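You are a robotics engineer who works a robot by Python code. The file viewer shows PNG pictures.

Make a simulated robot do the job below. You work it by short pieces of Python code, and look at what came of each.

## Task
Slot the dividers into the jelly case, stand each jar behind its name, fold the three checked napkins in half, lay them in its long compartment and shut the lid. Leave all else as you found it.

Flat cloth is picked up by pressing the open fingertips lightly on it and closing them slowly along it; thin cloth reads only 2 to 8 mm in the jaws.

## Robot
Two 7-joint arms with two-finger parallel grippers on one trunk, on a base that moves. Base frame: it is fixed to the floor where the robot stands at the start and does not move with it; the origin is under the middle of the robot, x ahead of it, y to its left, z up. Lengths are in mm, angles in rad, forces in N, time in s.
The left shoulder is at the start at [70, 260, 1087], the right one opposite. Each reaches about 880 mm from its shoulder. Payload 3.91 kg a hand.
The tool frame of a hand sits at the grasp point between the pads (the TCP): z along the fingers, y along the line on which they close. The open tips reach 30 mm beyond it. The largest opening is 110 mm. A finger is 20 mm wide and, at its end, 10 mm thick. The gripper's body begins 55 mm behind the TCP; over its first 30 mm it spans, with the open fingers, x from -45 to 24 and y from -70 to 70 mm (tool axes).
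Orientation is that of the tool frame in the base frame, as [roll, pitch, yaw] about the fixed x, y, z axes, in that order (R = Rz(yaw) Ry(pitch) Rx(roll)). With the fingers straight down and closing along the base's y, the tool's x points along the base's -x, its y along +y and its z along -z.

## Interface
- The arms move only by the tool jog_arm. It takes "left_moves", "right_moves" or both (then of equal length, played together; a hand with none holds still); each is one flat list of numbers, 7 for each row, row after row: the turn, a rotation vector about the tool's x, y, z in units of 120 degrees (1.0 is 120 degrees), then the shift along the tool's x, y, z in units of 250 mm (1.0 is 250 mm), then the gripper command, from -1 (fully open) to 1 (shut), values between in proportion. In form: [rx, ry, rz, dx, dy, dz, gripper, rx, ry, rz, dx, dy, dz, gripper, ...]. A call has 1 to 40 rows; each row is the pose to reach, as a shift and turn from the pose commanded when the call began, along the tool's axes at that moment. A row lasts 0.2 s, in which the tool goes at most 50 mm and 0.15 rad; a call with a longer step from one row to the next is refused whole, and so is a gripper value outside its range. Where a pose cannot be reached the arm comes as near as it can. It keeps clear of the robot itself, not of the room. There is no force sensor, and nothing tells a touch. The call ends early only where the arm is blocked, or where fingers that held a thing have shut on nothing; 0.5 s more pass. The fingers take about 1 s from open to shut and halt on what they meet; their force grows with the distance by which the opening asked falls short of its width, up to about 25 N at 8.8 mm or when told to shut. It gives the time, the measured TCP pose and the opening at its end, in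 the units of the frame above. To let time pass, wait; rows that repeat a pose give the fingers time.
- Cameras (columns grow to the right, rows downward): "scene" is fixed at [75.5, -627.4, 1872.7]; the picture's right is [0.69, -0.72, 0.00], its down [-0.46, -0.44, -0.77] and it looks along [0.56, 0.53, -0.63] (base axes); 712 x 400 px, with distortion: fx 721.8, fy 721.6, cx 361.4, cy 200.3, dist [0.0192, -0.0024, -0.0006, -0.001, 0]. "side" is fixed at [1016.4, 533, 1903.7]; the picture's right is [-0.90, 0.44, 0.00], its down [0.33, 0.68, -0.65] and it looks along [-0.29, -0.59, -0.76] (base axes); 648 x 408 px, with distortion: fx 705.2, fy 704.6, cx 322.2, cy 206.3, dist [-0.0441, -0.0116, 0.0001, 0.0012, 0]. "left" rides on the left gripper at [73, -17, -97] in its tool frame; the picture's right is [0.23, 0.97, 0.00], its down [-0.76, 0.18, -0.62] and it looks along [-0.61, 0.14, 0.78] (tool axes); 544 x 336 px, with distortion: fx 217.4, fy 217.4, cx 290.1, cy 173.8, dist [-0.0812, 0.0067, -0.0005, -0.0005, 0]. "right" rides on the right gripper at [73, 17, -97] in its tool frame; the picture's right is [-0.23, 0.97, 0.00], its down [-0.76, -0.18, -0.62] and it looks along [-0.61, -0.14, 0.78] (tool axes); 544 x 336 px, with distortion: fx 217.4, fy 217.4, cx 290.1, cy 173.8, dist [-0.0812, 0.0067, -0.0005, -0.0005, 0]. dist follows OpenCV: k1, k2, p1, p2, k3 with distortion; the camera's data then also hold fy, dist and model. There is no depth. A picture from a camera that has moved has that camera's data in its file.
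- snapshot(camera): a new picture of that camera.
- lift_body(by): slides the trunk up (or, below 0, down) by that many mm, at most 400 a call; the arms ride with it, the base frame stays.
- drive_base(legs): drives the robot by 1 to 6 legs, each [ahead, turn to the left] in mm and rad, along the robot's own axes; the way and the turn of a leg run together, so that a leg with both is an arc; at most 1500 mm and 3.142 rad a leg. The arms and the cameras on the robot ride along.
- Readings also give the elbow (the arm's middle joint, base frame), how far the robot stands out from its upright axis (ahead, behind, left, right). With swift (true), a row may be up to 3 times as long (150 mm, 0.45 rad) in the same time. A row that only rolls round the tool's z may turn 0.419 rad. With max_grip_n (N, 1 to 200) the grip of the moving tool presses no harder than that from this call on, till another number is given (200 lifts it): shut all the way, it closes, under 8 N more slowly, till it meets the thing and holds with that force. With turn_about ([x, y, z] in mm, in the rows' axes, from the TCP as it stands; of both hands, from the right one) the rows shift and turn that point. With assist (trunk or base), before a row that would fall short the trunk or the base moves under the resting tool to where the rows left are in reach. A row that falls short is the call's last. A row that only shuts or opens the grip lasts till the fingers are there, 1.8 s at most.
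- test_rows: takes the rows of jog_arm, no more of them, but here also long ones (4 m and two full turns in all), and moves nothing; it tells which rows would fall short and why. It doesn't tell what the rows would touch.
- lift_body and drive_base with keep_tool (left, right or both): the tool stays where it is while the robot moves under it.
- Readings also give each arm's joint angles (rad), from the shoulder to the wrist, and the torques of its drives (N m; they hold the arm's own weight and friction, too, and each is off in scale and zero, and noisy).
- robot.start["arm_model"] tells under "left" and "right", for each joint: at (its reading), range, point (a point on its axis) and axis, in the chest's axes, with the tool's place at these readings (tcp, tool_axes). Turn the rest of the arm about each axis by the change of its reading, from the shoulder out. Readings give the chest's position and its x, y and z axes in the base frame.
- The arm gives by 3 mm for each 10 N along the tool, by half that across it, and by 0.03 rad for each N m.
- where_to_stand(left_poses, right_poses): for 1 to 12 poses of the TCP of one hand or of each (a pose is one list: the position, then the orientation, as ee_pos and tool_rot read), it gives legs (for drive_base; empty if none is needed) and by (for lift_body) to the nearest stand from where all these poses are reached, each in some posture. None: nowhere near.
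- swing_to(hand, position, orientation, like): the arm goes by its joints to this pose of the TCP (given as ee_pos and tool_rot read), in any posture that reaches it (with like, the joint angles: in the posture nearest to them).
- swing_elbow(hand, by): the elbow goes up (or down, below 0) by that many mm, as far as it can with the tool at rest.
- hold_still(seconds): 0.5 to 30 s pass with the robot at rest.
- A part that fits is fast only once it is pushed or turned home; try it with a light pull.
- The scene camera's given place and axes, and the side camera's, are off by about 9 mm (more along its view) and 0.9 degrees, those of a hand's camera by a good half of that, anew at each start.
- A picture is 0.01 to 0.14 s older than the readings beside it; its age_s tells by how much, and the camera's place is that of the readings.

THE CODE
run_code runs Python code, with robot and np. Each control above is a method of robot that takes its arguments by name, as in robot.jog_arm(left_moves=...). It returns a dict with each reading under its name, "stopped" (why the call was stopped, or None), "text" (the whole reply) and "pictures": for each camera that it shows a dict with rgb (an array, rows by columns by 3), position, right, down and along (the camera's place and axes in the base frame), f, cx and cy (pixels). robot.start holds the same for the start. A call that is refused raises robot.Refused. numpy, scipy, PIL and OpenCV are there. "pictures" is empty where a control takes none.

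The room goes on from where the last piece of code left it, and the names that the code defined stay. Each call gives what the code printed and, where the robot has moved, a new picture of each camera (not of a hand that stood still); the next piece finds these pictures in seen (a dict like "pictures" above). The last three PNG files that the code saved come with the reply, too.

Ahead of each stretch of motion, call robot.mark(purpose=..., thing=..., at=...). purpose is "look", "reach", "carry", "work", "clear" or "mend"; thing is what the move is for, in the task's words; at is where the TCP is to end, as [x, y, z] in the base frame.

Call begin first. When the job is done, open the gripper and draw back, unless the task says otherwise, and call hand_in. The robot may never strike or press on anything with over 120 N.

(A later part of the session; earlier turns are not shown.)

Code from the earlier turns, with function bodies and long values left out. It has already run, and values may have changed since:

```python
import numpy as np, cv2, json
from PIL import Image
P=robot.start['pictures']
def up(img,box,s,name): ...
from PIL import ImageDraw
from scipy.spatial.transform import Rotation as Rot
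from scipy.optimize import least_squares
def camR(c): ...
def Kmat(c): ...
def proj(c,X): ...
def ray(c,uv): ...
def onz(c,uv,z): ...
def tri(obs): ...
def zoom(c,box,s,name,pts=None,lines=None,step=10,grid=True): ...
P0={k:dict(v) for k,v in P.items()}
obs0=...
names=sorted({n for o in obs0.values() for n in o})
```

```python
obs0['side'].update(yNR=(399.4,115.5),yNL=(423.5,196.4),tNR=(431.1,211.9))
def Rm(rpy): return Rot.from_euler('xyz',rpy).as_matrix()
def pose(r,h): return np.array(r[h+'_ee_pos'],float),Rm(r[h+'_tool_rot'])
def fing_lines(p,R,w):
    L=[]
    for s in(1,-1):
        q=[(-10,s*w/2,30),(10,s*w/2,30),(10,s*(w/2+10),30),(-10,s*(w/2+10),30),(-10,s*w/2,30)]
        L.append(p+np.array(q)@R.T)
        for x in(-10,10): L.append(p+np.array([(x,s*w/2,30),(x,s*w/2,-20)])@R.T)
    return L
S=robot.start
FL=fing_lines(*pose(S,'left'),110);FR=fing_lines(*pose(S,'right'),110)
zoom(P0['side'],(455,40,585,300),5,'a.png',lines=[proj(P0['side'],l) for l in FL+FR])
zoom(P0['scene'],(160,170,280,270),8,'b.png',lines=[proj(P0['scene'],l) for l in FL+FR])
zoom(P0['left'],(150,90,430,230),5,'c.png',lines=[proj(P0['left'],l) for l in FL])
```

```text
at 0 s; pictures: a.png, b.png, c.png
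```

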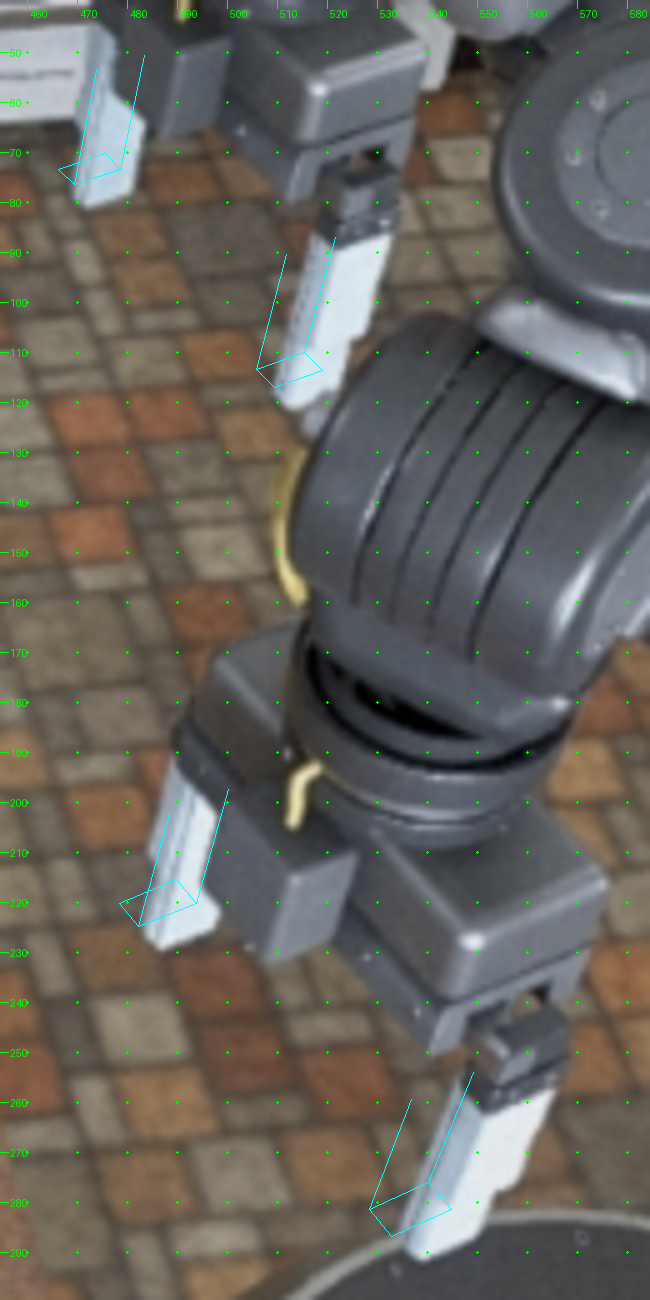

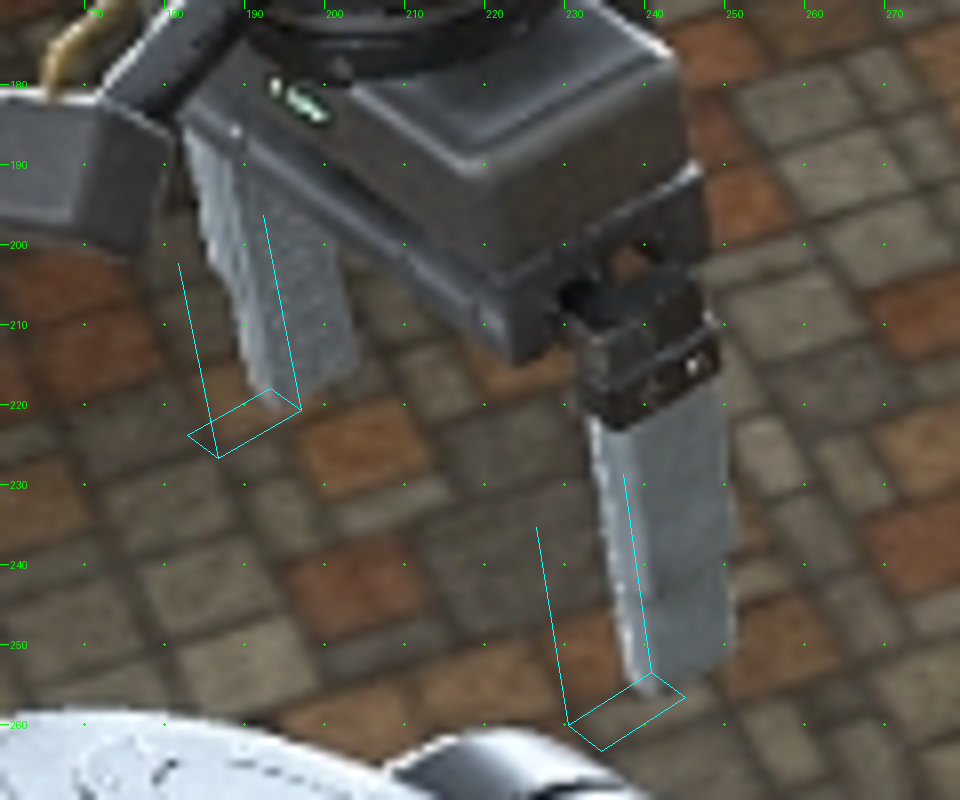

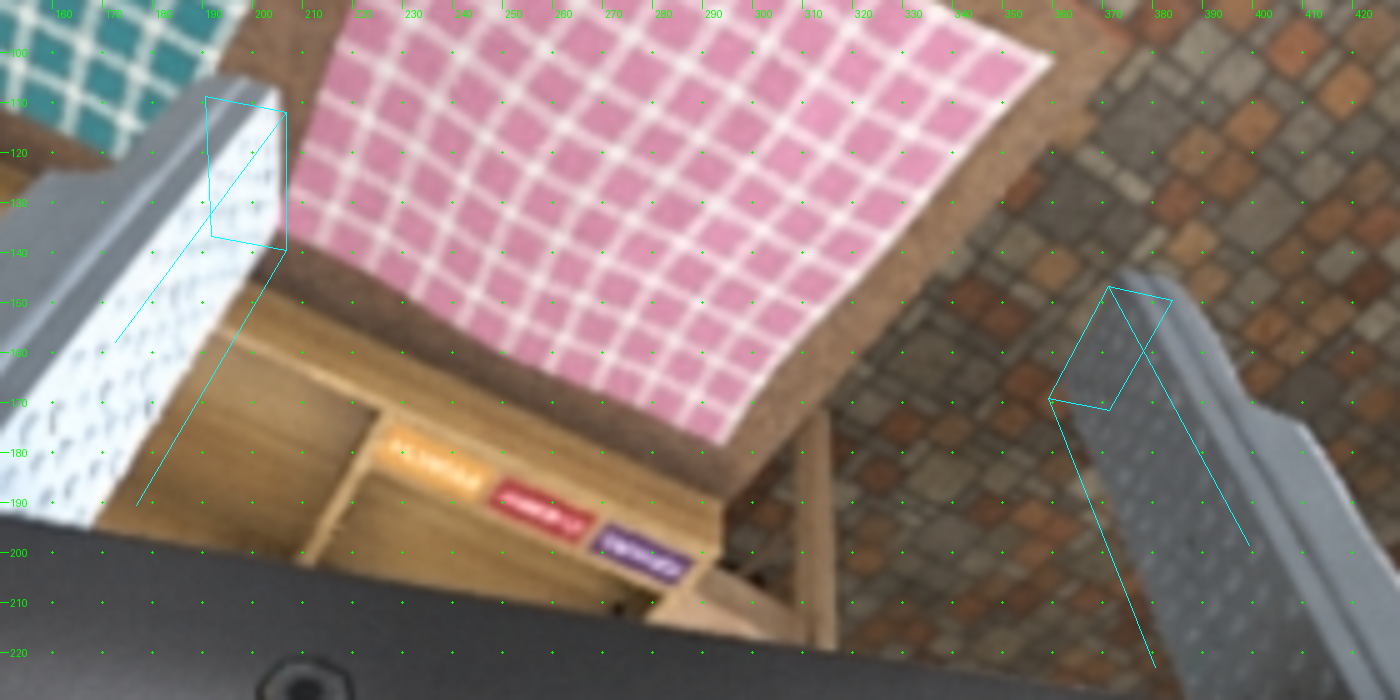

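```python
def z2p(a,b,box,s): return (a/s+box[0]-.5,b/s+box[1]-.5)
CAMS=['scene','side','left','right']
CORR={k:np.zeros(6) for k in CAMS}
def corr(c,name,d=None):
    d=CORR[name] if d is None else d
    R=camR(c); R2=Rot.from_rotvec(d[:3]).as_matrix()@R
    o=dict(c); o['position']=np.array(c['position'],float)+R.T@d[3:]; o['right'],o['down'],o['along']=R2
    return o
PIC={('0',k):P0[k] for k in CAMS}
OBS=[] # (pickey, name, uv, sigma)
for k in obs0:
    for n,uv in obs0[k].items(): OBS.append((('0',k),n,np.array(uv),0.6))
KNOWN=[] # (pickey, X, uv, sigma)
pl,Rl=pose(S,'left');pr,Rr=pose(S,'right')
b=(455,40)
for (p,R,q,ab) in [(pl,Rl,(-10,65,30),(423,1261)),(pl,Rl,(10,65,30),(481,1236)),(pl,Rl,(-10,-55,30),(161,951)),(pl,Rl,(10,-55,30),(220,925)),(pr,Rr,(-10,65,30),(294,410)),(pr,Rr,(-10,-55,30),(86,209)),(pr,Rr,(10,-55,30),(134,194))]:
    KNOWN.append((('0','side'),p+R@np.array(q),np.array(z2p(*ab,b,5)),1.0))
for (q,ab) in [((10,55,30),(276,410)),((-10,55,30),(362,365)),((10,-65,30),(655,700)),((-10,-65,30),(737,655))]:
    KNOWN.append((('0','scene'),pl+Rl@np.array(q),np.array(z2p(*ab,(160,170),8)),1.0))
for (q,ab) in [((10,-55,30),(279,91)),((-10,-55,30),(281,228)),((10,55,30),(1117,268)),((-10,55,30),(1051,385))]:
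    KNOWN.append((('0','left'),pl+Rl@np.array(q),np.array(z2p(*ab,(150,90),5)),2.0))
EXTRA=[]
def flat(names,sig): 
    return lambda X:(lambda z:(z-z.mean())/sig)(np.array([X[n][2] for n in names if n in X]))
EXTRA.append(flat(['tFL','tNL','tFR','tNR','pFR','pNR','pFL','pNL','yFR','yFL','yNL','yNR'],1.0))
EXTRA.append(flat(['cNR','cNL'],0.5))
def BA(verbose=True):
    global PTS
    from collections import defaultdict
    g=defaultdict(list)
    for o in OBS: g[o[1]].append(o)
    nm=[n for n in g if len(g[n])>1]
    X0=np.array([tri([(corr(PIC[o[0]],o[0][1]),o[2]) for o in g[n]])[0] for n in nm])
    def f(x,rep=False):
        D={k:x[6*i:6*i+6]*np.array([.01]*3+[1]*3) for i,k in enumerate(CAMS)}
        X={n:x[24+3*i:27+3*i] for i,n in enumerate(nm)}
        C={k:corr(PIC[k],k[1],D[k[1]]) for k in PIC}
        r=[]
        for k in CAMS:
            sa,st=(0.011,6.) if k in('scene','side') else (0.006,3.)
            r+=list(D[k][:3]/sa)+list(D[k][3:]/st)
        for k in PIC:
            oo=[o for o in OBS if o[0]==k and o[1] in X]; kk=[o for o in KNOWN if o[0]==k]
            if not oo+kk: continue
            e=proj(C[k],[X[o[1]] for o in oo]+[o[1] for o in kk])-np.array([o[2] for o in oo+kk])
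            if rep: print(k,'rms',np.sqrt((e**2).mean()).round(2),[(o[1] if isinstance(o[1],str) else 'K',ee.round(1).tolist()) for o,ee in zip(oo+kk,e) if np.abs(ee).max()>1.0])
            r+=list((e/np.array([o[3] for o in oo+kk])[:,None]).ravel())
        for E in EXTRA: r+=list(np.ravel(E(X)))
        return (D,X) if rep else np.array(r)
    x0=np.r_[np.concatenate([CORR[k]/np.array([.01]*3+[1]*3) for k in CAMS]),X0.ravel()]
    s=least_squares(f,x0,loss='soft_l1',f_scale=2.)
    D,PTS=f(s.x,True); CORR.update(D)
    for k in CAMS: print(k,np.degrees(D[k][:3]).round(2),D[k][3:].round(1))
    if verbose:
        for n in sorted(PTS): print(n,PTS[n].round(1))
BA()
```

```text
('0', 'scene') rms 0.24 []
('0', 'side') rms 0.21 []
('0', 'left') rms 0.28 [('K', [1.0, -0.2])]
('0', 'right') rms 0.2 []
scene [0.49 0.47 0.12] [  0.9  -1.5 -10.4]
side [-0.52 -0.03 -0.22] [-5.6  1.5  6.5]
left [0.27 0.32 0.19] [0.8 1.7 1.2]
right [ 0.26 -0.21 -0.02] [1.9 1.6 1.5]
C1 [ 877.3 -409.9  841.7]
G1 [ 745.5 -350.9  838.8]
LF [ 826.8 -454.7  835.6]
LN [ 654.9 -398.9  833.6]
P1 [ 828.9 -540.3  838.9]
S1F [ 785.2 -479.9  834.6]
S1N [ 672.1 -443.5  832.5]
S2F [ 773.5 -511.9  836.1]
S2N [ 660.5 -479.1  830.4]
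cNL [862.2 196.8 820.6]
cNR [ 700.4 -276.6  820.6]
knob [ 999.9 -112.5 1010.3]
lidRb [ 897.6 -344.9  995.6]
lidRt [ 932.8 -356.6  988.1]
pFL [824.3 190.1 779.3]
pFR [739.7 -55.4 779.5]
pNL [575.9 278.7 779.4]
pNR [492.2  31.8 779.3]
tFL [ 729.7 -101.3  779.2]
tFR [ 633.2 -343.2  779.6]
tNL [487.7  -1.4 779.4]
tNR [ 390.8 -242.8  779.5]
yFL [ 628.5 -377.5  778.9]
yFR [ 544.  -624.9  779.2]
yNL [ 381.  -288.1  779.1]
yNR [ 296.9 -535.9  779.5]
at 0 s; pictures: none, as the robot has not moved
```

```python
def CC(key): return corr(PIC[key],key[1])
O=PTS['cNR'].copy(); O[2]=0
dv=PTS['cNL']-PTS['cNR']; TH=np.arctan2(dv[1],dv[0])-np.pi/2
print(np.degrees(TH))
def Rz(a): return Rot.from_euler('z',a).as_matrix()
RC=Rz(TH)
def W(q): return np.array(q,float)@RC.T+O
def Cs(X): return (np.array(X,float)-O)@RC
def ortho(c,ur,vr,z,s,name=None,step=20,pts=None,lines=None,grid=True):
    # picture up = +u, picture left = +v
    us=np.arange(ur[1],ur[0],-1/s); vs=np.arange(vr[1],vr[0],-1/s)
    V,U=np.meshgrid(vs,us); X=W(np.stack([U.ravel(),V.ravel(),np.full(U.size,z)],1))
    uv=proj(c,X).astype(np.float32).reshape(*U.shape,2)
    im=cv2.remap(c['rgb'],uv[...,0],uv[...,1],cv2.INTER_CUBIC)
    if name is None: return im
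    im=Image.fromarray(im); d=ImageDraw.Draw(im); T=lambda u,v:((vr[1]-v)*s,(ur[1]-u)*s)
    if grid:
      for v in range(int(np.ceil(vr[0]/step))*step,int(vr[1]),step):
        a=T(0,v)[0]; d.text((a+2,2),str(v),fill=(0,255,0)); d.line([(a,0),(a,8)],fill=(0,255,0))
        for u in range(int(np.ceil(ur[0]/step))*step,int(ur[1]),step):
            b=T(u,v)[1]; d.point([(a,b),(a+1,b),(a-1,b),(a,b+1),(a,b-1)],fill=(0,255,0))
      for u in range(int(np.ceil(ur[0]/step))*step,int(ur[1]),step): d.text((2,T(u,0)[1]-5),str(u),fill=(0,255,0))
    for p in (pts if pts is not None else []):
        a,b=T(*p[:2]); d.ellipse([a-3,b-3,a+3,b+3],outline=(0,255,255))
    for L in (lines or []): d.line([T(*p[:2]) for p in L],fill=(0,255,255))
    im.save(name)
for n in sorted(PTS): print(n,Cs(PTS[n]).round(1))
ortho(CC(('0','scene')),(-20,220),(270,520),820.6,5,'a.png',step=10)
ortho(CC(('0','side')),(-20,220),(-20,360),820.6,4,'b.png')
ortho(CC(('0','side')),(-60,260),(-400,0),838.8,3,'c.png')
```

```text
-18.867868437029372
C1 [210.5 -68.9 841.7]
G1 [ 66.7 -55.6 838.8]
LF [ 177.2 -127.6  835.6]
LN [  -3.6 -130.4  833.6]
P1 [ 206.8 -207.9  838.9]
S1F [ 145.9 -164.9  834.6]
S1N [  27.2 -167.1  832.5]
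S2F [ 145.2 -199.   836.1]
S2N [  27.7 -204.5  830.4]
cNL [  0.  500.4 820.6]
cNR [  0.    0.  820.6]
knob [ 230.4  252.2 1010.3]
lidRb [ 2.087e+02 -8.000e-01  9.956e+02]
lidRt [ 2.458e+02 -6.000e-01  9.881e+02]
pFL [-33.7 481.7 779.3]
pFR [-34.4 222.  779.5]
pNL [-297.4  485.3  779.4]
pNR [-296.8  224.5  779.3]
tFL [-29.  175.3 779.2]
tFR [-42.1 -84.7 779.6]
tNL [-290.3  191.7  779.4]
tNR [-303.9  -68.1  779.5]
yFL [ -35.4 -118.7  778.9]
yFR [ -35.4 -380.1  779.2]
yNL [-298.5 -114.2  779.1]
yNR [-298.  -375.9  779.5]
at 0 s; pictures: a.png, b.png, c.png
```

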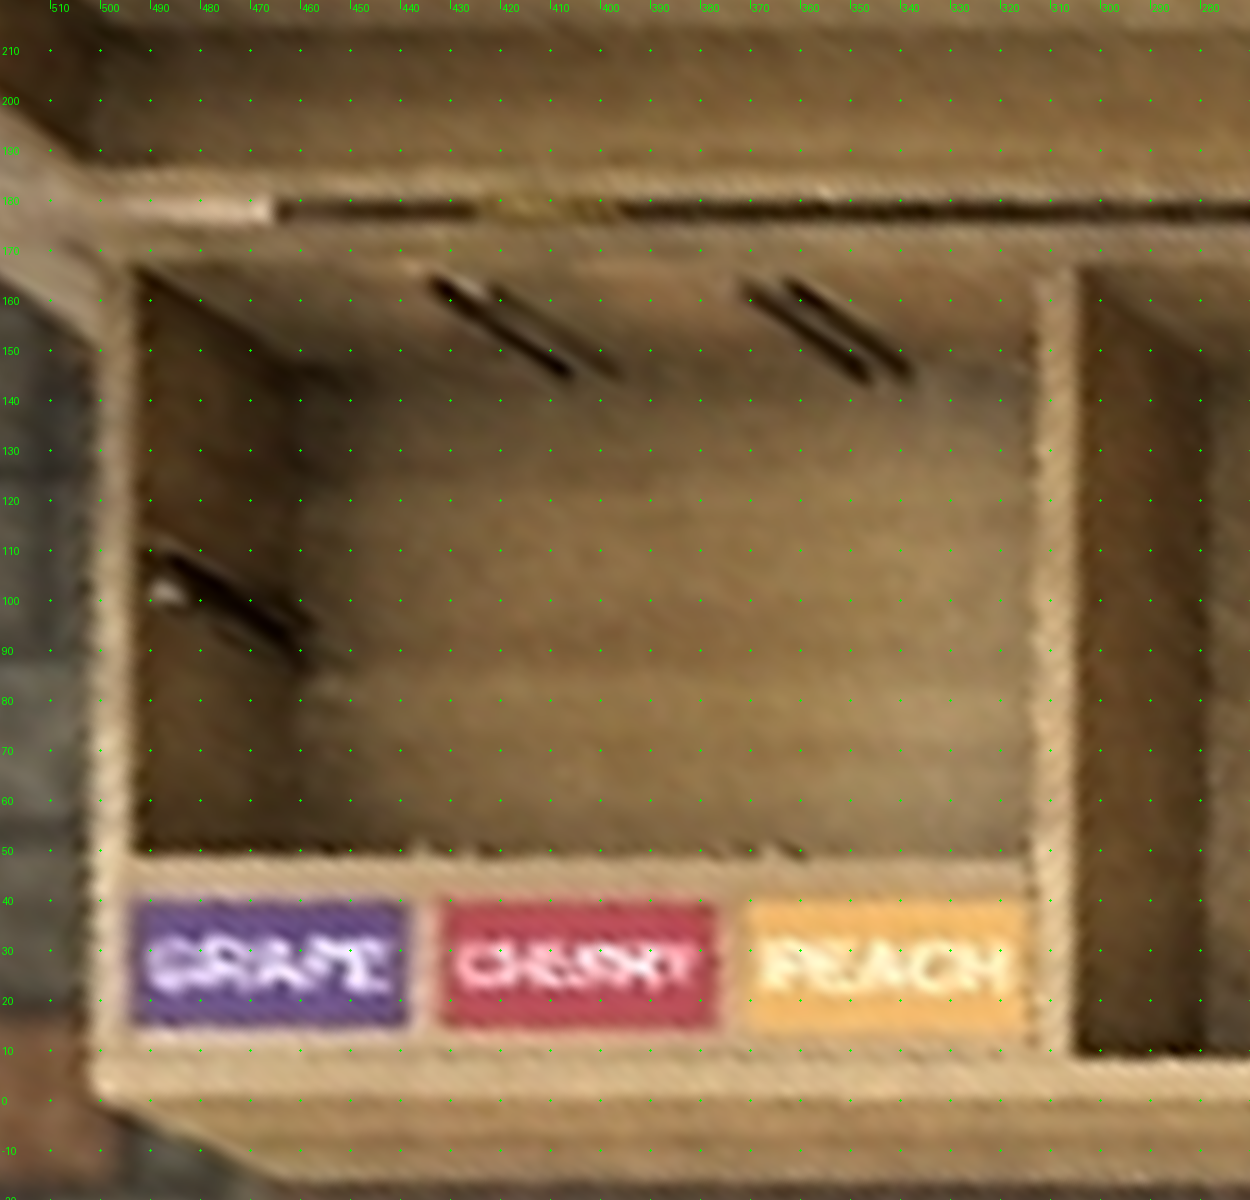

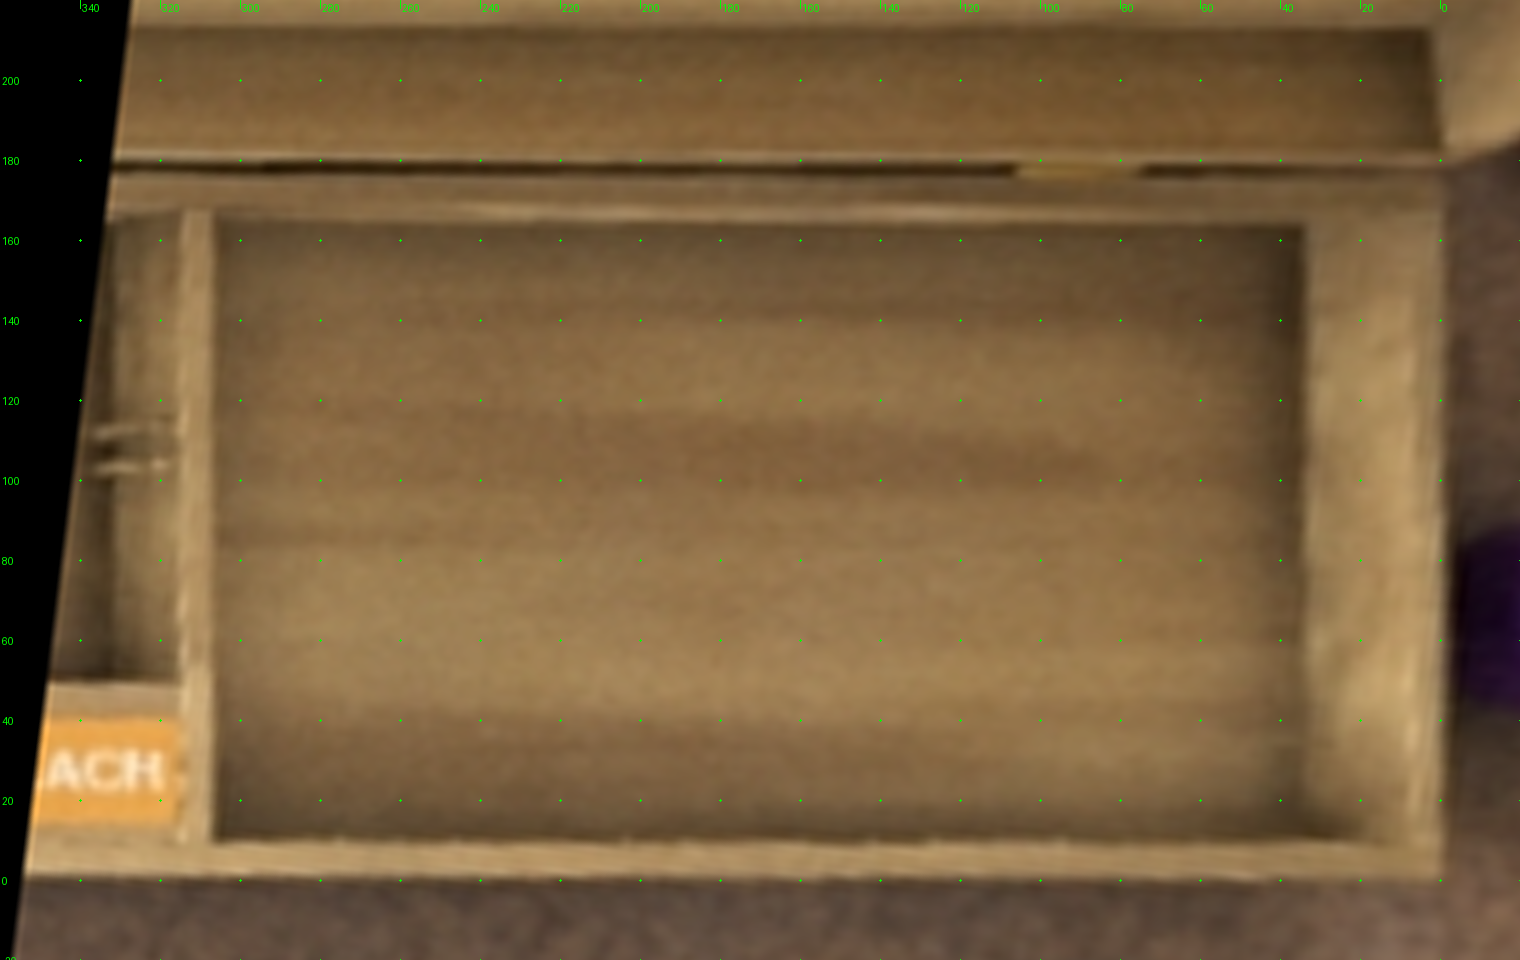

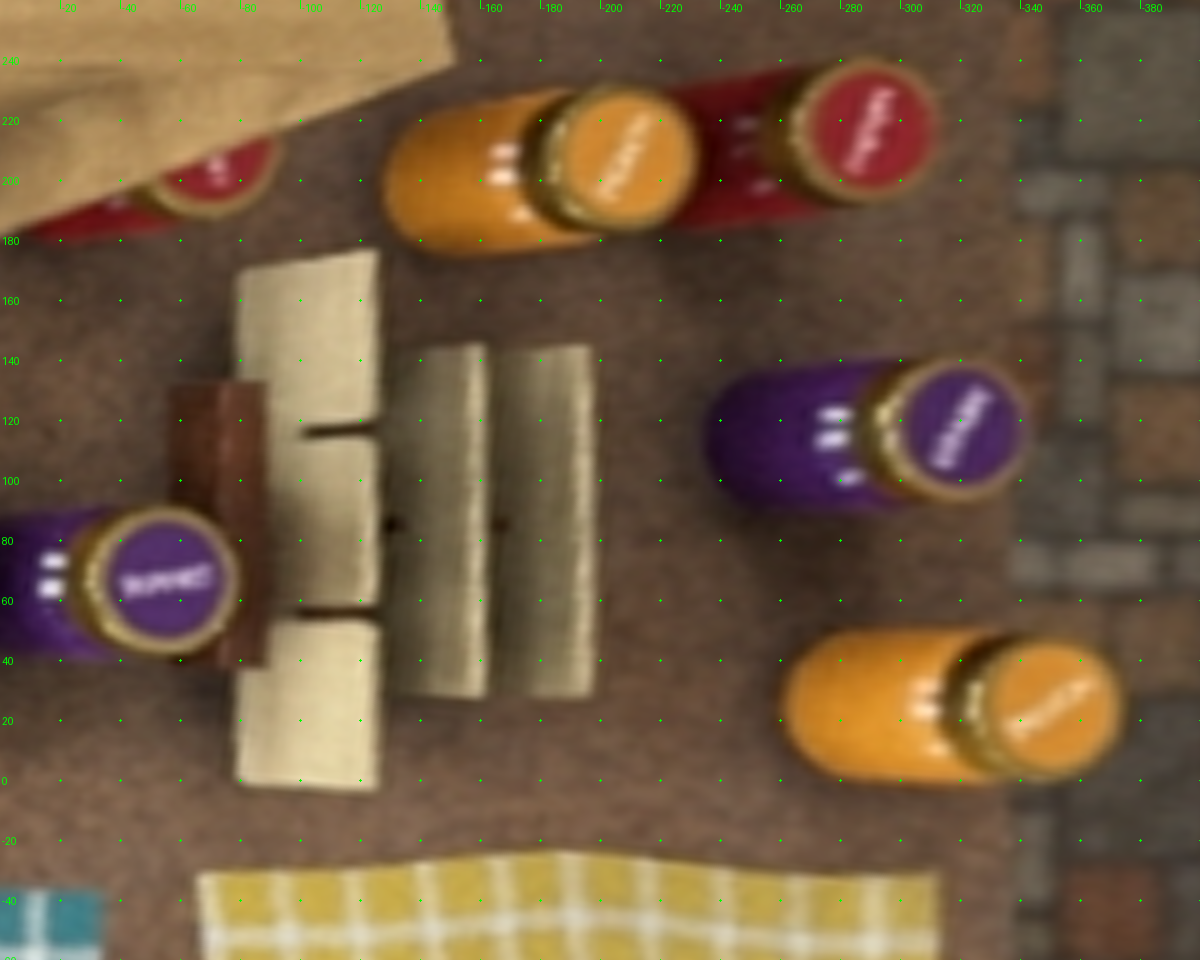

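```python
zoom(P0['side'],(420,0,648,408),3,'a.png',step=20)
ortho(CC(('0','right')),(-500,100),(-520,620),778,1.3,'b.png',step=50)
ortho(CC(('0','side')),(-500,350),(-520,420),778,1.3,'c.png',step=50)
print(Cs([0,0,0]))
cr=CC(('0','right'))
print('leg feet',Cs(onz(cr,[(222,42),(382,60)],0)))
cs=CC(('0','side'))
for z in (0,100,200,300): print(z,onz(cs,[(478,335),(494,400),(550,284),(600,289)],z).round())
```

```text
[-752.22790533   35.26967305    0.        ]
leg feet [[-267.91766324 -359.77317393    0.        ]
 [-271.04744755  471.60390729    0.        ]]
0 [[  89. -285.   -0.]
 [ 171.  -83.    0.]
 [-233. -340.    0.]
 [-367. -251.    0.]]
100 [[ 138. -242.  100.]
 [ 216.  -51.  100.]
 [-167. -294.  100.]
 [-294. -210.  100.]]
200 [[ 187. -199.  200.]
 [ 260.  -19.  200.]
 [-101. -249.  200.]
 [-221. -169.  200.]]
300 [[ 236. -157.  300.]
 [ 305.   14.  300.]
 [ -35. -203.  300.]
 [-148. -128.  300.]]
at 0 s; pictures: a.png, b.png, c.png
```

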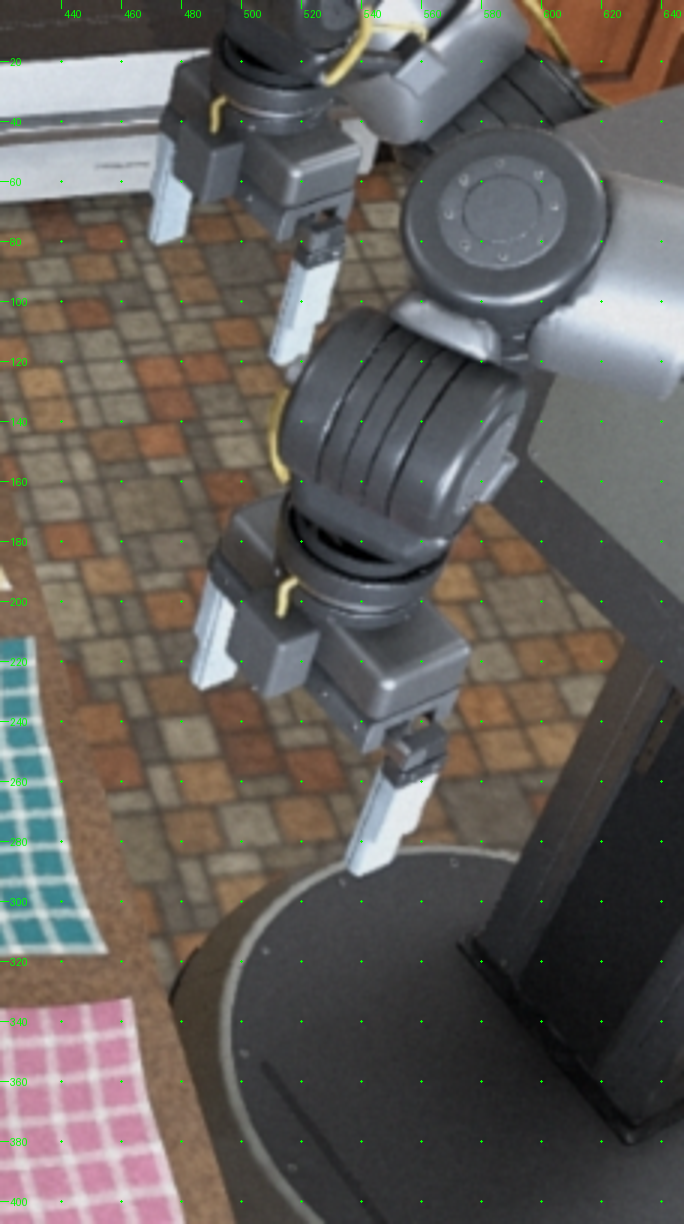

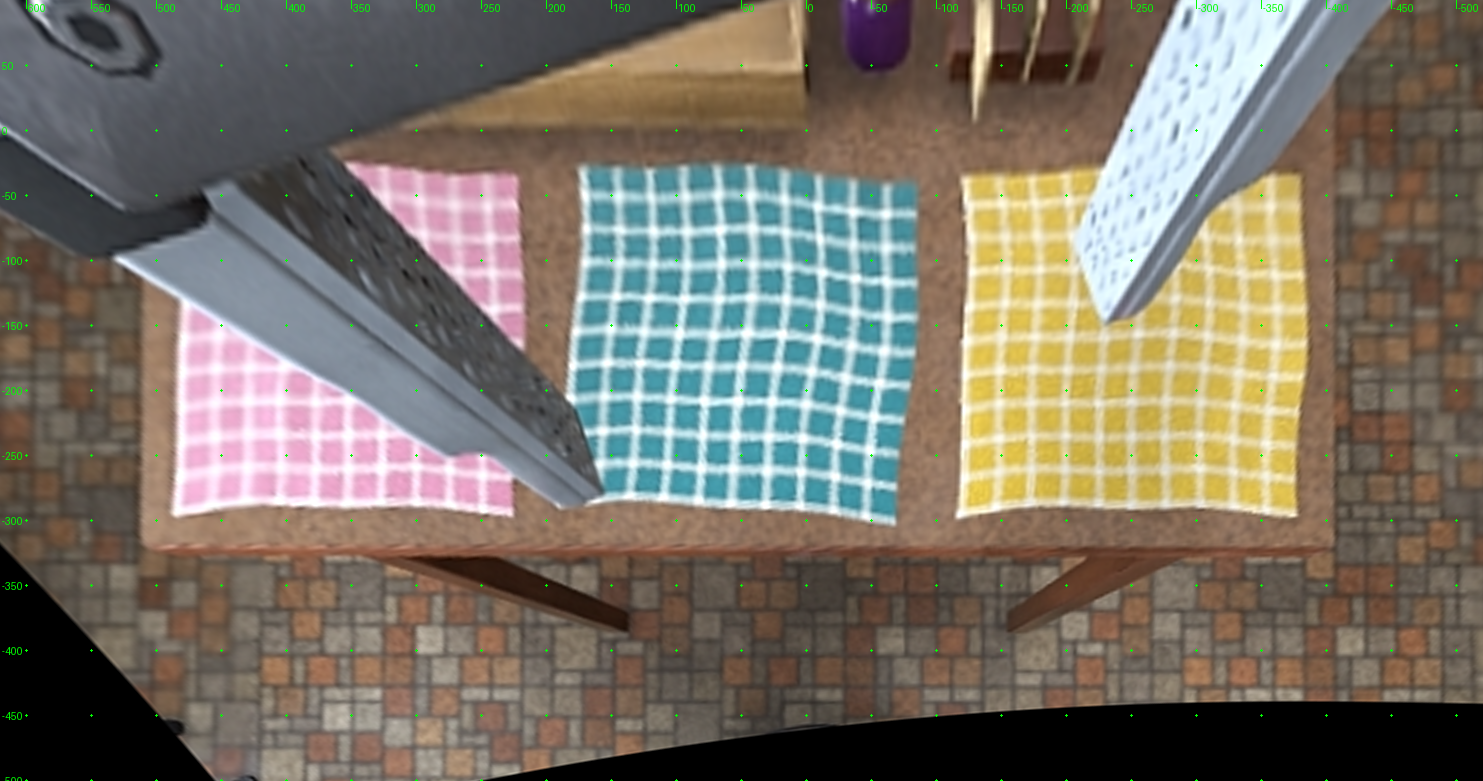

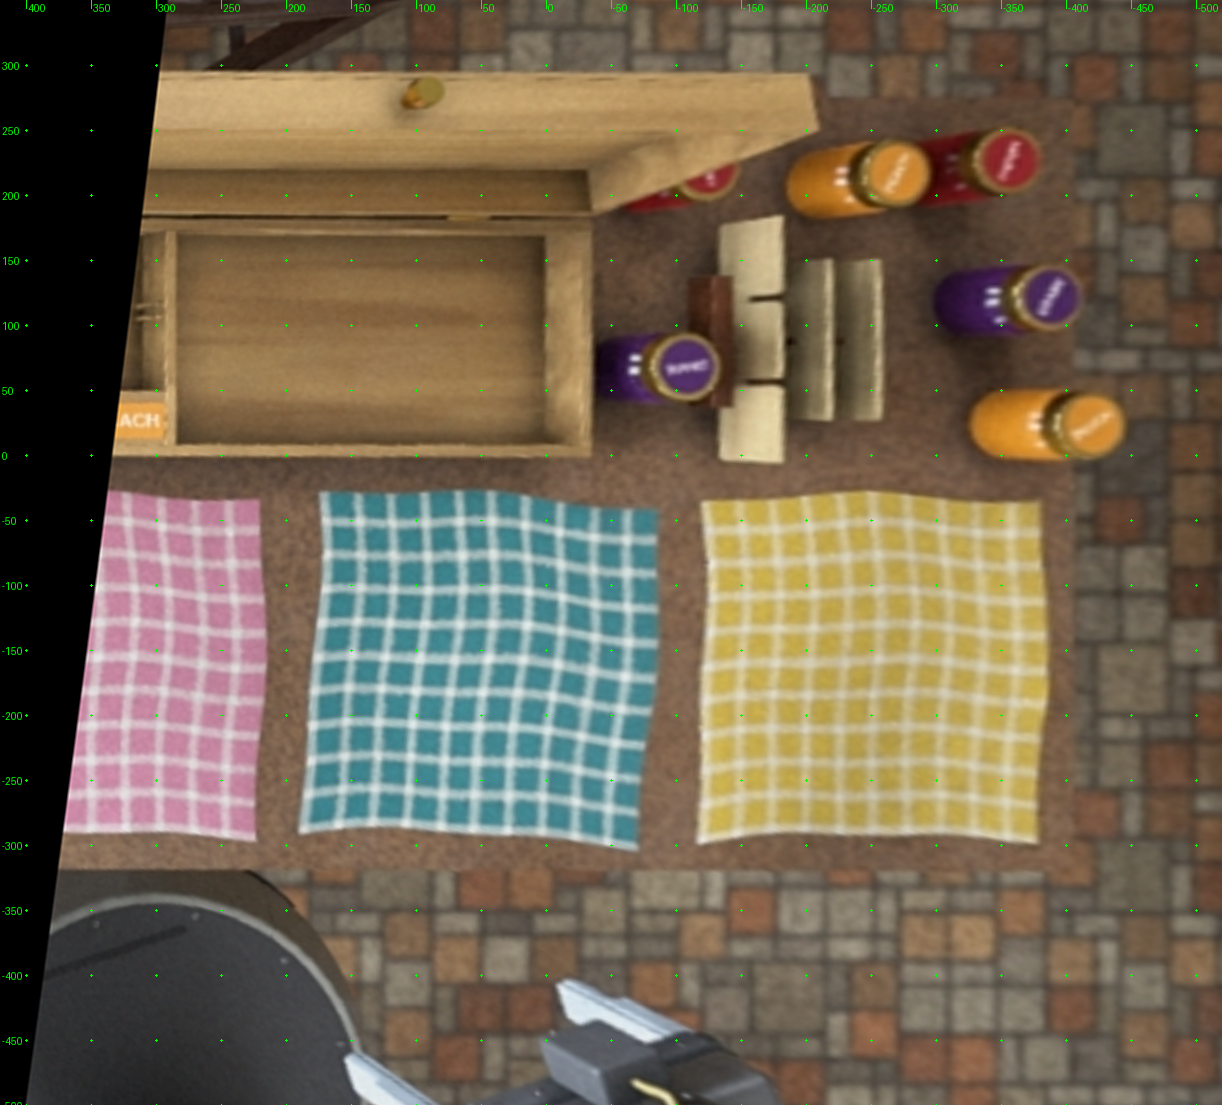

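```python
AM=S['arm_model']
def rotm(a,t):
    a=np.array(a)/np.linalg.norm(a); K=np.array([[0,-a[2],a[1]],[a[2],0,-a[0]],[-a[1],a[0],0]]); return np.eye(3)+np.sin(t)*K+(1-np.cos(t))*K@K
MD={}
for h in AM:
    m=AM[h]; T=np.array(m['tool_axes']).T; u,s,vt=np.linalg.svd(T)
    MD[h]=dict(at=np.array(m['at']),rg=np.array(m['range']),pt=np.array(m['point']),ax=np.array([np.array(a)/np.linalg.norm(a) for a in m['axis']]),tcp=np.array(m['tcp']),T=u@vt)
def fk(h,q):
    m=MD[h]; R=np.eye(3); t=np.zeros(3); pts=[];axs=[]
    for i in range(7):
        pts.append(R@m['pt'][i]+t); axs.append(R@m['ax'][i])
        Ri=rotm(m['ax'][i],q[i]-m['at'][i]); ti=m['pt'][i]-Ri@m['pt'][i]
        t=R@ti+t; R=R@Ri
    return R@m['tcp']+t,R@m['T'],np.array(pts),np.array(axs)
def ik(h,p,R,q0,it=60,marg=0.03):
    m=MD[h]; lo=m['rg'][:,0]+marg; hi=m['rg'][:,1]-marg; q=np.clip(np.array(q0,float),lo,hi)
    for k in range(it):
        pp,RR,pts,axs=fk(h,q)
        e=np.r_[(p-pp)/300,Rot.from_matrix(R@RR.T).as_rotvec()]
        if np.linalg.norm(e)<5e-4: break
        J=np.vstack([np.cross(axs,pp-pts).T/300,axs.T])
        w=np.ones(7)
        for _ in range(3):
            Jw=J*w; dq=w*(Jw.T@np.linalg.solve(Jw@Jw.T+1e-3*np.eye(6),e))
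            bad=((q<=lo+1e-6)&(dq<0))|((q>=hi-1e-6)&(dq>0))
            if not bad.any(): break
            w[bad]=0
        n=np.abs(dq).max(); dq*=min(1,0.3/max(n,1e-9)); q=np.clip(q+dq,lo,hi)
    return q,np.linalg.norm(e)*300
def down(phi):
    # fingers down; phi = yaw in the case frame (0: closes along v, camera toward the robot)
    return Rz(TH+np.radians(phi))@np.diag([-1,1,-1.])
def tochest(stand,p,R):
    # stand=(u,v,heading in case frame deg, chest z)
    c=W([stand[0],stand[1],stand[3]]); Rb=Rz(TH+np.radians(stand[2]))
    return Rb.T@(p-c),Rb.T@R
for h in MD:
    _,_,pts,_=fk(h,MD[h]['at']); print(np.linalg.norm(np.diff(pts,axis=0),axis=1).round(1))
print(onz(cs,[(572,313),(630,380),(493,340),(550,284)],260).round())
# reach of the right arm, fingers down, TCP z=860
for cz in (950,1000,1087,1150,1250):
    out=[]
    for az in (-90,-60,-30,0,30,60):
        q=MD['right']['at'].copy(); best=0
        for r in range(400,720,10):
            p=np.array([70+r*np.cos(np.radians(az)),-260+r*np.sin(np.radians(az)),860-cz])
            q2,e=ik('right',p,Rz(np.radians(az+20))@np.diag([-1,1,-1.]),q)
            if e<1: best=r;q=q2
        out.append(best)
    print(cz,out)
```

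```text
[ 72.3 113.5 266.6 234.1  77.5  55. ]
[ 72.4 113.5 266.7 234.2  77.5  55. ]
[[ -54. -116.  260.]
 [ -58.  112.  260.]
 [ 190. -143.  260.]
 [ -61. -221.  260.]]
950 [0, 0, 0, 0, 0, 0]
1000 [670, 0, 0, 0, 0, 0]
1087 [670, 0, 0, 0, 0, 0]
1150 [670, 0, 0, 0, 0, 0]
1250 [590, 0, 0, 0, 0, 0]
at 0 s; pictures: none, as the robot has not moved
```

```python
rng=np.random.default_rng(0)
def ikall(h,p,R,n=12,marg=0.03):
    m=MD[h]; sol=[]
    for k in range(n):
        q0=m['at'] if k==0 else rng.uniform(m['rg'][:,0],m['rg'][:,1])
        if k%2==1: q0=np.array([2.0,0.6,-1.3,1.0,0,1.0,0])+rng.normal(0,1,7)*np.array([.5,.5,1,.4,.8,.5,2])
        q,e=ik(h,p,R,q0,it=50,marg=marg)
        if e<0.5: sol.append(q)
    return sol
import time
t=time.time()
for cz in (1087,):
  for az in (-60,0,40):
    for r in (450,600):
      for yaw in (-90,0,90,180):
        p=np.array([70+r*np.cos(np.radians(az)),-260+r*np.sin(np.radians(az)),860-cz])
        s=ikall('right',p,Rz(np.radians(yaw))@np.diag([-1,1,-1.]),n=10)
        print(cz,az,r,yaw,len(s),[ (q.round(2).tolist(),fk('right',q)[2][3].round().tolist()) for q in s[:2]])
print(time.time()-t)
```

```text
1087 -60 450 -90 3 [([0.31, 1.87, -0.56, 1.83, -1.27, 0.21, -2.97], [66.0, -627.0, 99.0]), ([2.56, 0.63, 2.21, 1.91, 0.16, 0.41, -2.57], [245.0, -504.0, 233.0])]
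1087 -60 450 0 5 [([0.49, 1.79, -0.61, 1.82, -1.41, 0.16, 1.71], [61.0, -633.0, 70.0]), ([2.34, 0.52, 2.05, 1.9, 0.54, 0.38, 2.25], [304.0, -473.0, 209.0])]
1087 -60 450 90 2 [([2.84, 0.83, 2.41, 1.9, -0.36, 0.39, 0.41], [162.0, -553.0, 223.0]), ([2.45, 0.57, 2.13, 1.9, 0.36, 0.39, 0.63], [277.0, -487.0, 223.0])]
1087 -60 450 180 0 []
1087 -60 600 -90 2 [([2.3, 0.83, 2.34, 1.21, 0.29, 0.82, -2.43], [262.0, -554.0, 144.0]), ([-0.91, 1.91, 0.51, 0.87, -1.37, 0.43, 2.71], [196.0, -613.0, 63.0])]
1087 -60 600 0 3 [([-0.68, 2.13, -0.36, 1.16, -0.6, 0.78, 1.7], [213.0, -586.0, 132.0]), ([2.11, 0.77, 2.09, 1.1, 0.86, 0.72, 2.67], [294.0, -544.0, 115.0])]
1087 -60 600 90 5 [([2.34, 0.85, 2.39, 1.21, 0.16, 0.83, 0.63], [254.0, -558.0, 147.0]), ([-1.09, 2.37, -1.1, 1.06, 0.97, 0.68, 1.18], [300.0, -543.0, 106.0])]
1087 -60 600 180 5 [([2.18, 1.25, -2.54, 0.85, -1.41, 0.39, -2.03], [197.0, -613.0, 58.0]), ([1.81, 0.78, 1.74, 0.82, 1.44, 0.35, -0.04], [313.0, -547.0, 54.0])]
1087 0 450 -90 4 [([1.87, 0.6, -1.93, 1.83, -1.33, 0.19, -1.94], [387.0, -450.0, 87.0]), ([2.18, 0.4, -2.53, 1.88, -0.77, 0.34, -1.8], [375.0, -392.0, 183.0])]
1087 0 450 0 3 [([2.1, 0.49, -2.34, 1.87, -0.96, 0.3, 2.86], [379.0, -418.0, 155.0]), ([1.81, 0.62, -1.82, 1.81, -1.41, 0.16, 2.76], [389.0, -454.0, 70.0])]
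1087 0 450 90 1 [([1.8, 0.62, -1.81, 1.81, -1.43, 0.16, 1.18], [389.0, -455.0, 68.0])]
1087 0 450 180 7 [([1.85, 0.61, -1.9, 1.82, -1.35, 0.18, -0.37], [387.0, -451.0, 82.0]), ([1.92, 0.58, -2.02, 1.83, -1.26, 0.22, -0.35], [385.0, -446.0, 102.0])]
1087 0 600 -90 8 [([1.8, 0.25, -2.11, 0.9, -1.32, 0.47, -2.49], [437.0, -326.0, 69.0]), ([1.94, 0.19, -2.54, 1.09, -0.89, 0.71, -2.17], [428.0, -314.0, 113.0])]
1087 0 600 0 3 [([1.75, 0.25, -1.97, 0.83, -1.42, 0.37, 2.14], [440.0, -327.0, 56.0]), ([1.94, 0.19, -2.54, 1.09, -0.89, 0.71, 2.55], [428.0, -314.0, 113.0])]
1087 0 600 90 5 [([1.89, 0.22, -2.39, 1.03, -1.06, 0.64, 0.85], [432.0, -320.0, 98.0]), ([1.93, -0.2, 2.5, 1.08, 0.93, 0.7, 2.2], [429.0, -205.0, 109.0])]
1087 0 600 180 7 [([1.77, 0.25, -2.04, 0.86, -1.38, 0.42, -0.96], [439.0, -326.0, 62.0]), ([1.94, 0.19, -2.52, 1.08, -0.91, 0.7, -0.61], [429.0, -314.0, 111.0])]
1087 40 450 -90 4 [([1.88, -0.08, -1.81, 1.84, -1.23, 0.23, -1.22], [429.0, -199.0, 107.0]), ([2.24, -0.25, -2.28, 1.89, -0.56, 0.37, -1.04], [366.0, -142.0, 207.0])]
1087 40 450 0 6 [([1.89, -0.09, -1.83, 1.84, -1.21, 0.24, -2.78], [427.0, -197.0, 112.0]), ([2.36, -0.37, -2.47, 1.91, -0.26, 0.4, -2.52], [330.0, -105.0, 229.0])]
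1087 40 450 90 4 [([2.03, -0.13, -2.0, 1.87, -0.97, 0.3, 1.99], [409.0, -183.0, 153.0]), ([1.75, -0.07, -1.65, 1.81, -1.44, 0.15, 1.88], [440.0, -204.0, 66.0])]
1087 40 450 180 6 [([1.85, -0.08, -1.78, 1.83, -1.28, 0.21, 0.34], [432.0, -200.0, 98.0]), ([1.76, -0.07, -1.67, 1.81, -1.42, 0.16, 0.31], [439.0, -204.0, 70.0])]
1087 40 600 -90 0 []
1087 40 600 0 0 []
1087 40 600 90 0 []
1087 40 600 180 0 []
2.365715265274048
at 0 s; pictures: none, as the robot has not moved
```

```python
JARS=dict(G1=(66.7,-55.6),C1=(210.5,-69),P1=(207,-208),C2=(216,-289),G2=(116,-321),P2=(24,-350))
tg=[('L',(86,-129,846),180),('Lp',(108,404,848),270),('S',(61,-201,846),180),('Sp',(83,434,848),180),('C1',(210,-69,860),90),('C2',(216,-289,860),90),('C2h',(216,-289,950),90),('P2',(24,-350,860),135),('G1',(67,-56,860),135),('back',(138,464,866),90),('backh',(138,464,950),90),('front',(79,344,866),135)]
def margin(h,q): 
    rg=MD[h]['rg']; return np.minimum(q-rg[:,0],rg[:,1]-q)
for st in [(-513,194,45,1087),(-490,190,40,1087),(-470,180,38,1087),(-490,190,45,1087),(-490,190,45,1150)]:
    print(st,'leg',np.hypot(st[0]+295,st[1]-447).round())
    for n,q,phi in tg:
        p,R=tochest(st,W(q),down(phi)); s=[x for x in ikall('right',p,R,n=14) if x[0]>1]
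        r=np.hypot(p[0]-70,p[1]+260); az=np.degrees(np.arctan2(p[1]+260,p[0]-70))
        if s:
            b=max(s,key=lambda x:margin('right',x).min()); print('  ',n,round(r),round(az),len(s),b.round(2))
        else: print('  ',n,round(r),round(az),'NONE')
ps=[list(W(q))+list(Rot.from_matrix(down(phi)).as_euler('xyz')) for n,q,phi in tg]
r=robot.where_to_stand(right_poses=ps); print(r['text'])
```

```text
(-513, 194, 45, 1087) leg 334.0
   L 411 -72 2 [ 1.1   1.98 -1.26  1.99 -1.39  0.12 -0.73]
   Lp 519 -3 5 [ 1.82  0.54 -1.97  1.47 -1.33  0.24 -1.44]
   S 429 -82 4 [ 2.07  0.76  1.58  1.94  1.1   0.2  -0.39]
   Sp 521 1 5 [ 1.85  0.45 -2.02  1.47 -1.27  0.28  0.22]
   C1 506 -60 NONE
   C2 606 -80 3 [ 2.91  1.1   2.    1.17 -0.24  0.85  0.8 ]
   C2h 606 -80 4 [ 2.91  0.94  1.87  1.18 -0.02  1.01  0.95]
   P2 510 -98 7 [ 1.    2.28 -1.58  1.57 -1.12  0.36 -0.63]
   G1 365 -63 2 [2.28 0.44 1.88 2.21 0.7  0.18 0.52]
   back 581 -1 5 [ 1.91  0.3  -2.3   1.15 -1.12  0.55  1.64]
   backh 581 -1 8 [ 2.09  0.24 -2.43  1.14 -1.11  0.75  1.64]
   front 458 -7 7 [ 2.14  0.57 -2.42  1.84 -0.96  0.33  1.16]
(-490, 190, 40, 1087) leg 323.0
   L 392 -65 1 [ 1.04  1.87 -1.13  2.07 -1.44  0.1  -0.63]
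   Lp 527 4 6 [ 1.9   0.36 -2.14  1.46 -1.16  0.35 -1.35]
   S 406 -76 7 [ 2.21  0.64  1.72  2.05  0.86  0.21 -0.46]
   Sp 532 9 3 [ 1.83  0.3  -2.    1.41 -1.26  0.3   0.23]
   C1 491 -52 1 [1.79 0.34 1.66 1.61 1.4  0.2  1.88]
   C2 584 -74 2 [1.87 0.94 1.61 0.99 1.43 0.3  1.89]
   C2h 584 -74 2 [2.21 0.9  1.47 0.97 1.44 0.56 1.91]
   P2 485 -93 6 [2.54 0.94 1.4  1.73 0.81 0.41 0.17]
   G1 349 -55 2 [2.25 0.31 1.97 2.27 0.71 0.14 0.54]
   back 591 6 3 [ 1.89  0.15 -2.26  1.07 -1.14  0.57  1.63]
   backh 591 6 4 [ 2.1   0.08 -2.48  1.12 -0.98  0.83  1.74]
   front 465 2 4 [ 2.03  0.49 -2.21  1.79 -1.08  0.31  1.16]
(-470, 180, 38, 1087) leg 319.0
   L 371 -61 1 [ 1.84  0.35  1.66  2.17  1.28  0.11 -0.29]
   Lp 530 9 5 [ 1.87  0.29 -2.07  1.44 -1.2   0.33 -1.34]
   S 384 -73 7 [ 1.94  0.56  1.64  2.12  1.18  0.13 -0.46]
   Sp 536 13 5 [ 1.89  0.19 -2.11  1.42 -1.14  0.38  0.31]
   C1 473 -49 1 [1.9  0.26 1.8  1.73 1.21 0.26 1.79]
   C2 562 -71 3 [2.27 0.83 1.88 1.35 0.78 0.61 1.44]
   C2h 562 -71 5 [2.49 0.74 1.77 1.35 0.78 0.79 1.44]
   P2 462 -91 4 [1.99 0.94 1.42 1.77 1.34 0.2  0.27]
   G1 330 -51 3 [1.81 0.14 1.61 2.34 1.35 0.12 0.53]
   back 594 11 4 [ 1.85  0.08 -2.16  1.01 -1.22  0.53  1.6 ]
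   backh 594 11 5 [ 1.97  0.04 -2.15  0.91 -1.38  0.65  1.48]
   front 466 6 8 [ 1.91  0.46 -1.98  1.76 -1.26  0.25  1.16]
(-490, 190, 45, 1087) leg 323.0
   L 389 -73 3 [ 2.13  0.59  1.72  2.11  0.94  0.17 -0.36]
   Lp 504 -1 8 [ 2.02  0.43 -2.36  1.61 -0.97  0.38 -1.22]
   S 408 -84 3 [ 1.19  2.17 -1.41  2.01 -1.34  0.13 -0.92]
   Sp 508 3 5 [ 1.89  0.42 -2.09  1.56 -1.19  0.3   0.33]
   C1 483 -60 NONE
   C2 585 -81 3 [2.39 1.02 1.69 1.2  0.87 0.66 1.49]
   C2h 585 -81 4 [2.42 0.97 1.4  1.04 1.29 0.67 1.78]
   P2 493 -100 4 [ 1.12  2.34 -1.57  1.63 -1.23  0.28 -0.65]
   G1 342 -64 6 [2.63 0.56 2.07 2.3  0.21 0.13 0.46]
   back 568 1 3 [ 1.78  0.36 -1.89  1.12 -1.43  0.28  1.54]
   backh 568 1 6 [ 2.06  0.27 -2.27  1.19 -1.24  0.64  1.64]
   front 443 -4 5 [ 1.93  0.68 -1.99  1.87 -1.31  0.21  1.16]
(-490, 190, 45, 1150) leg 323.0
   L 389 -73 6 [ 1.88  0.64  1.85  2.05  1.04  0.01 -0.31]
   Lp 504 -1 6 [ 1.83  0.47 -2.23  1.55 -1.03  0.24 -1.28]
   S 408 -84 6 [ 1.34  2.12 -1.67  1.96 -1.25 -0.   -0.96]
   Sp 508 3 5 [ 1.78  0.41 -2.13  1.52 -1.1   0.22  0.32]
   C1 483 -60 3 [ 2.61  0.94  2.5   1.74 -0.28  0.38  1.2 ]
   C2 585 -81 7 [1.88 1.09 1.79 1.03 1.2  0.37 1.75]
   C2h 585 -81 3 [2.69 0.97 1.74 1.28 0.46 0.8  1.22]
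   P2 493 -100 6 [2.18 1.18 1.45 1.61 1.12 0.2  0.29]
   G1 342 -64 3 [ 2.38  0.65  2.14  2.25  0.35 -0.02  0.47]
   back 568 1 4 [ 1.83  0.29 -2.31  1.23 -1.01  0.45  1.76]
   backh 568 1 6 [ 1.87  0.34 -2.04  1.16 -1.35  0.41  1.59]
   front 443 -4 6 [ 2.04 -0.35  2.48  1.88  0.75  0.22  1.72]
legs: [[300.0, 0.0], [0.0, 0.524]]
by: 0.0
at 0 s; pictures: scene, side
```

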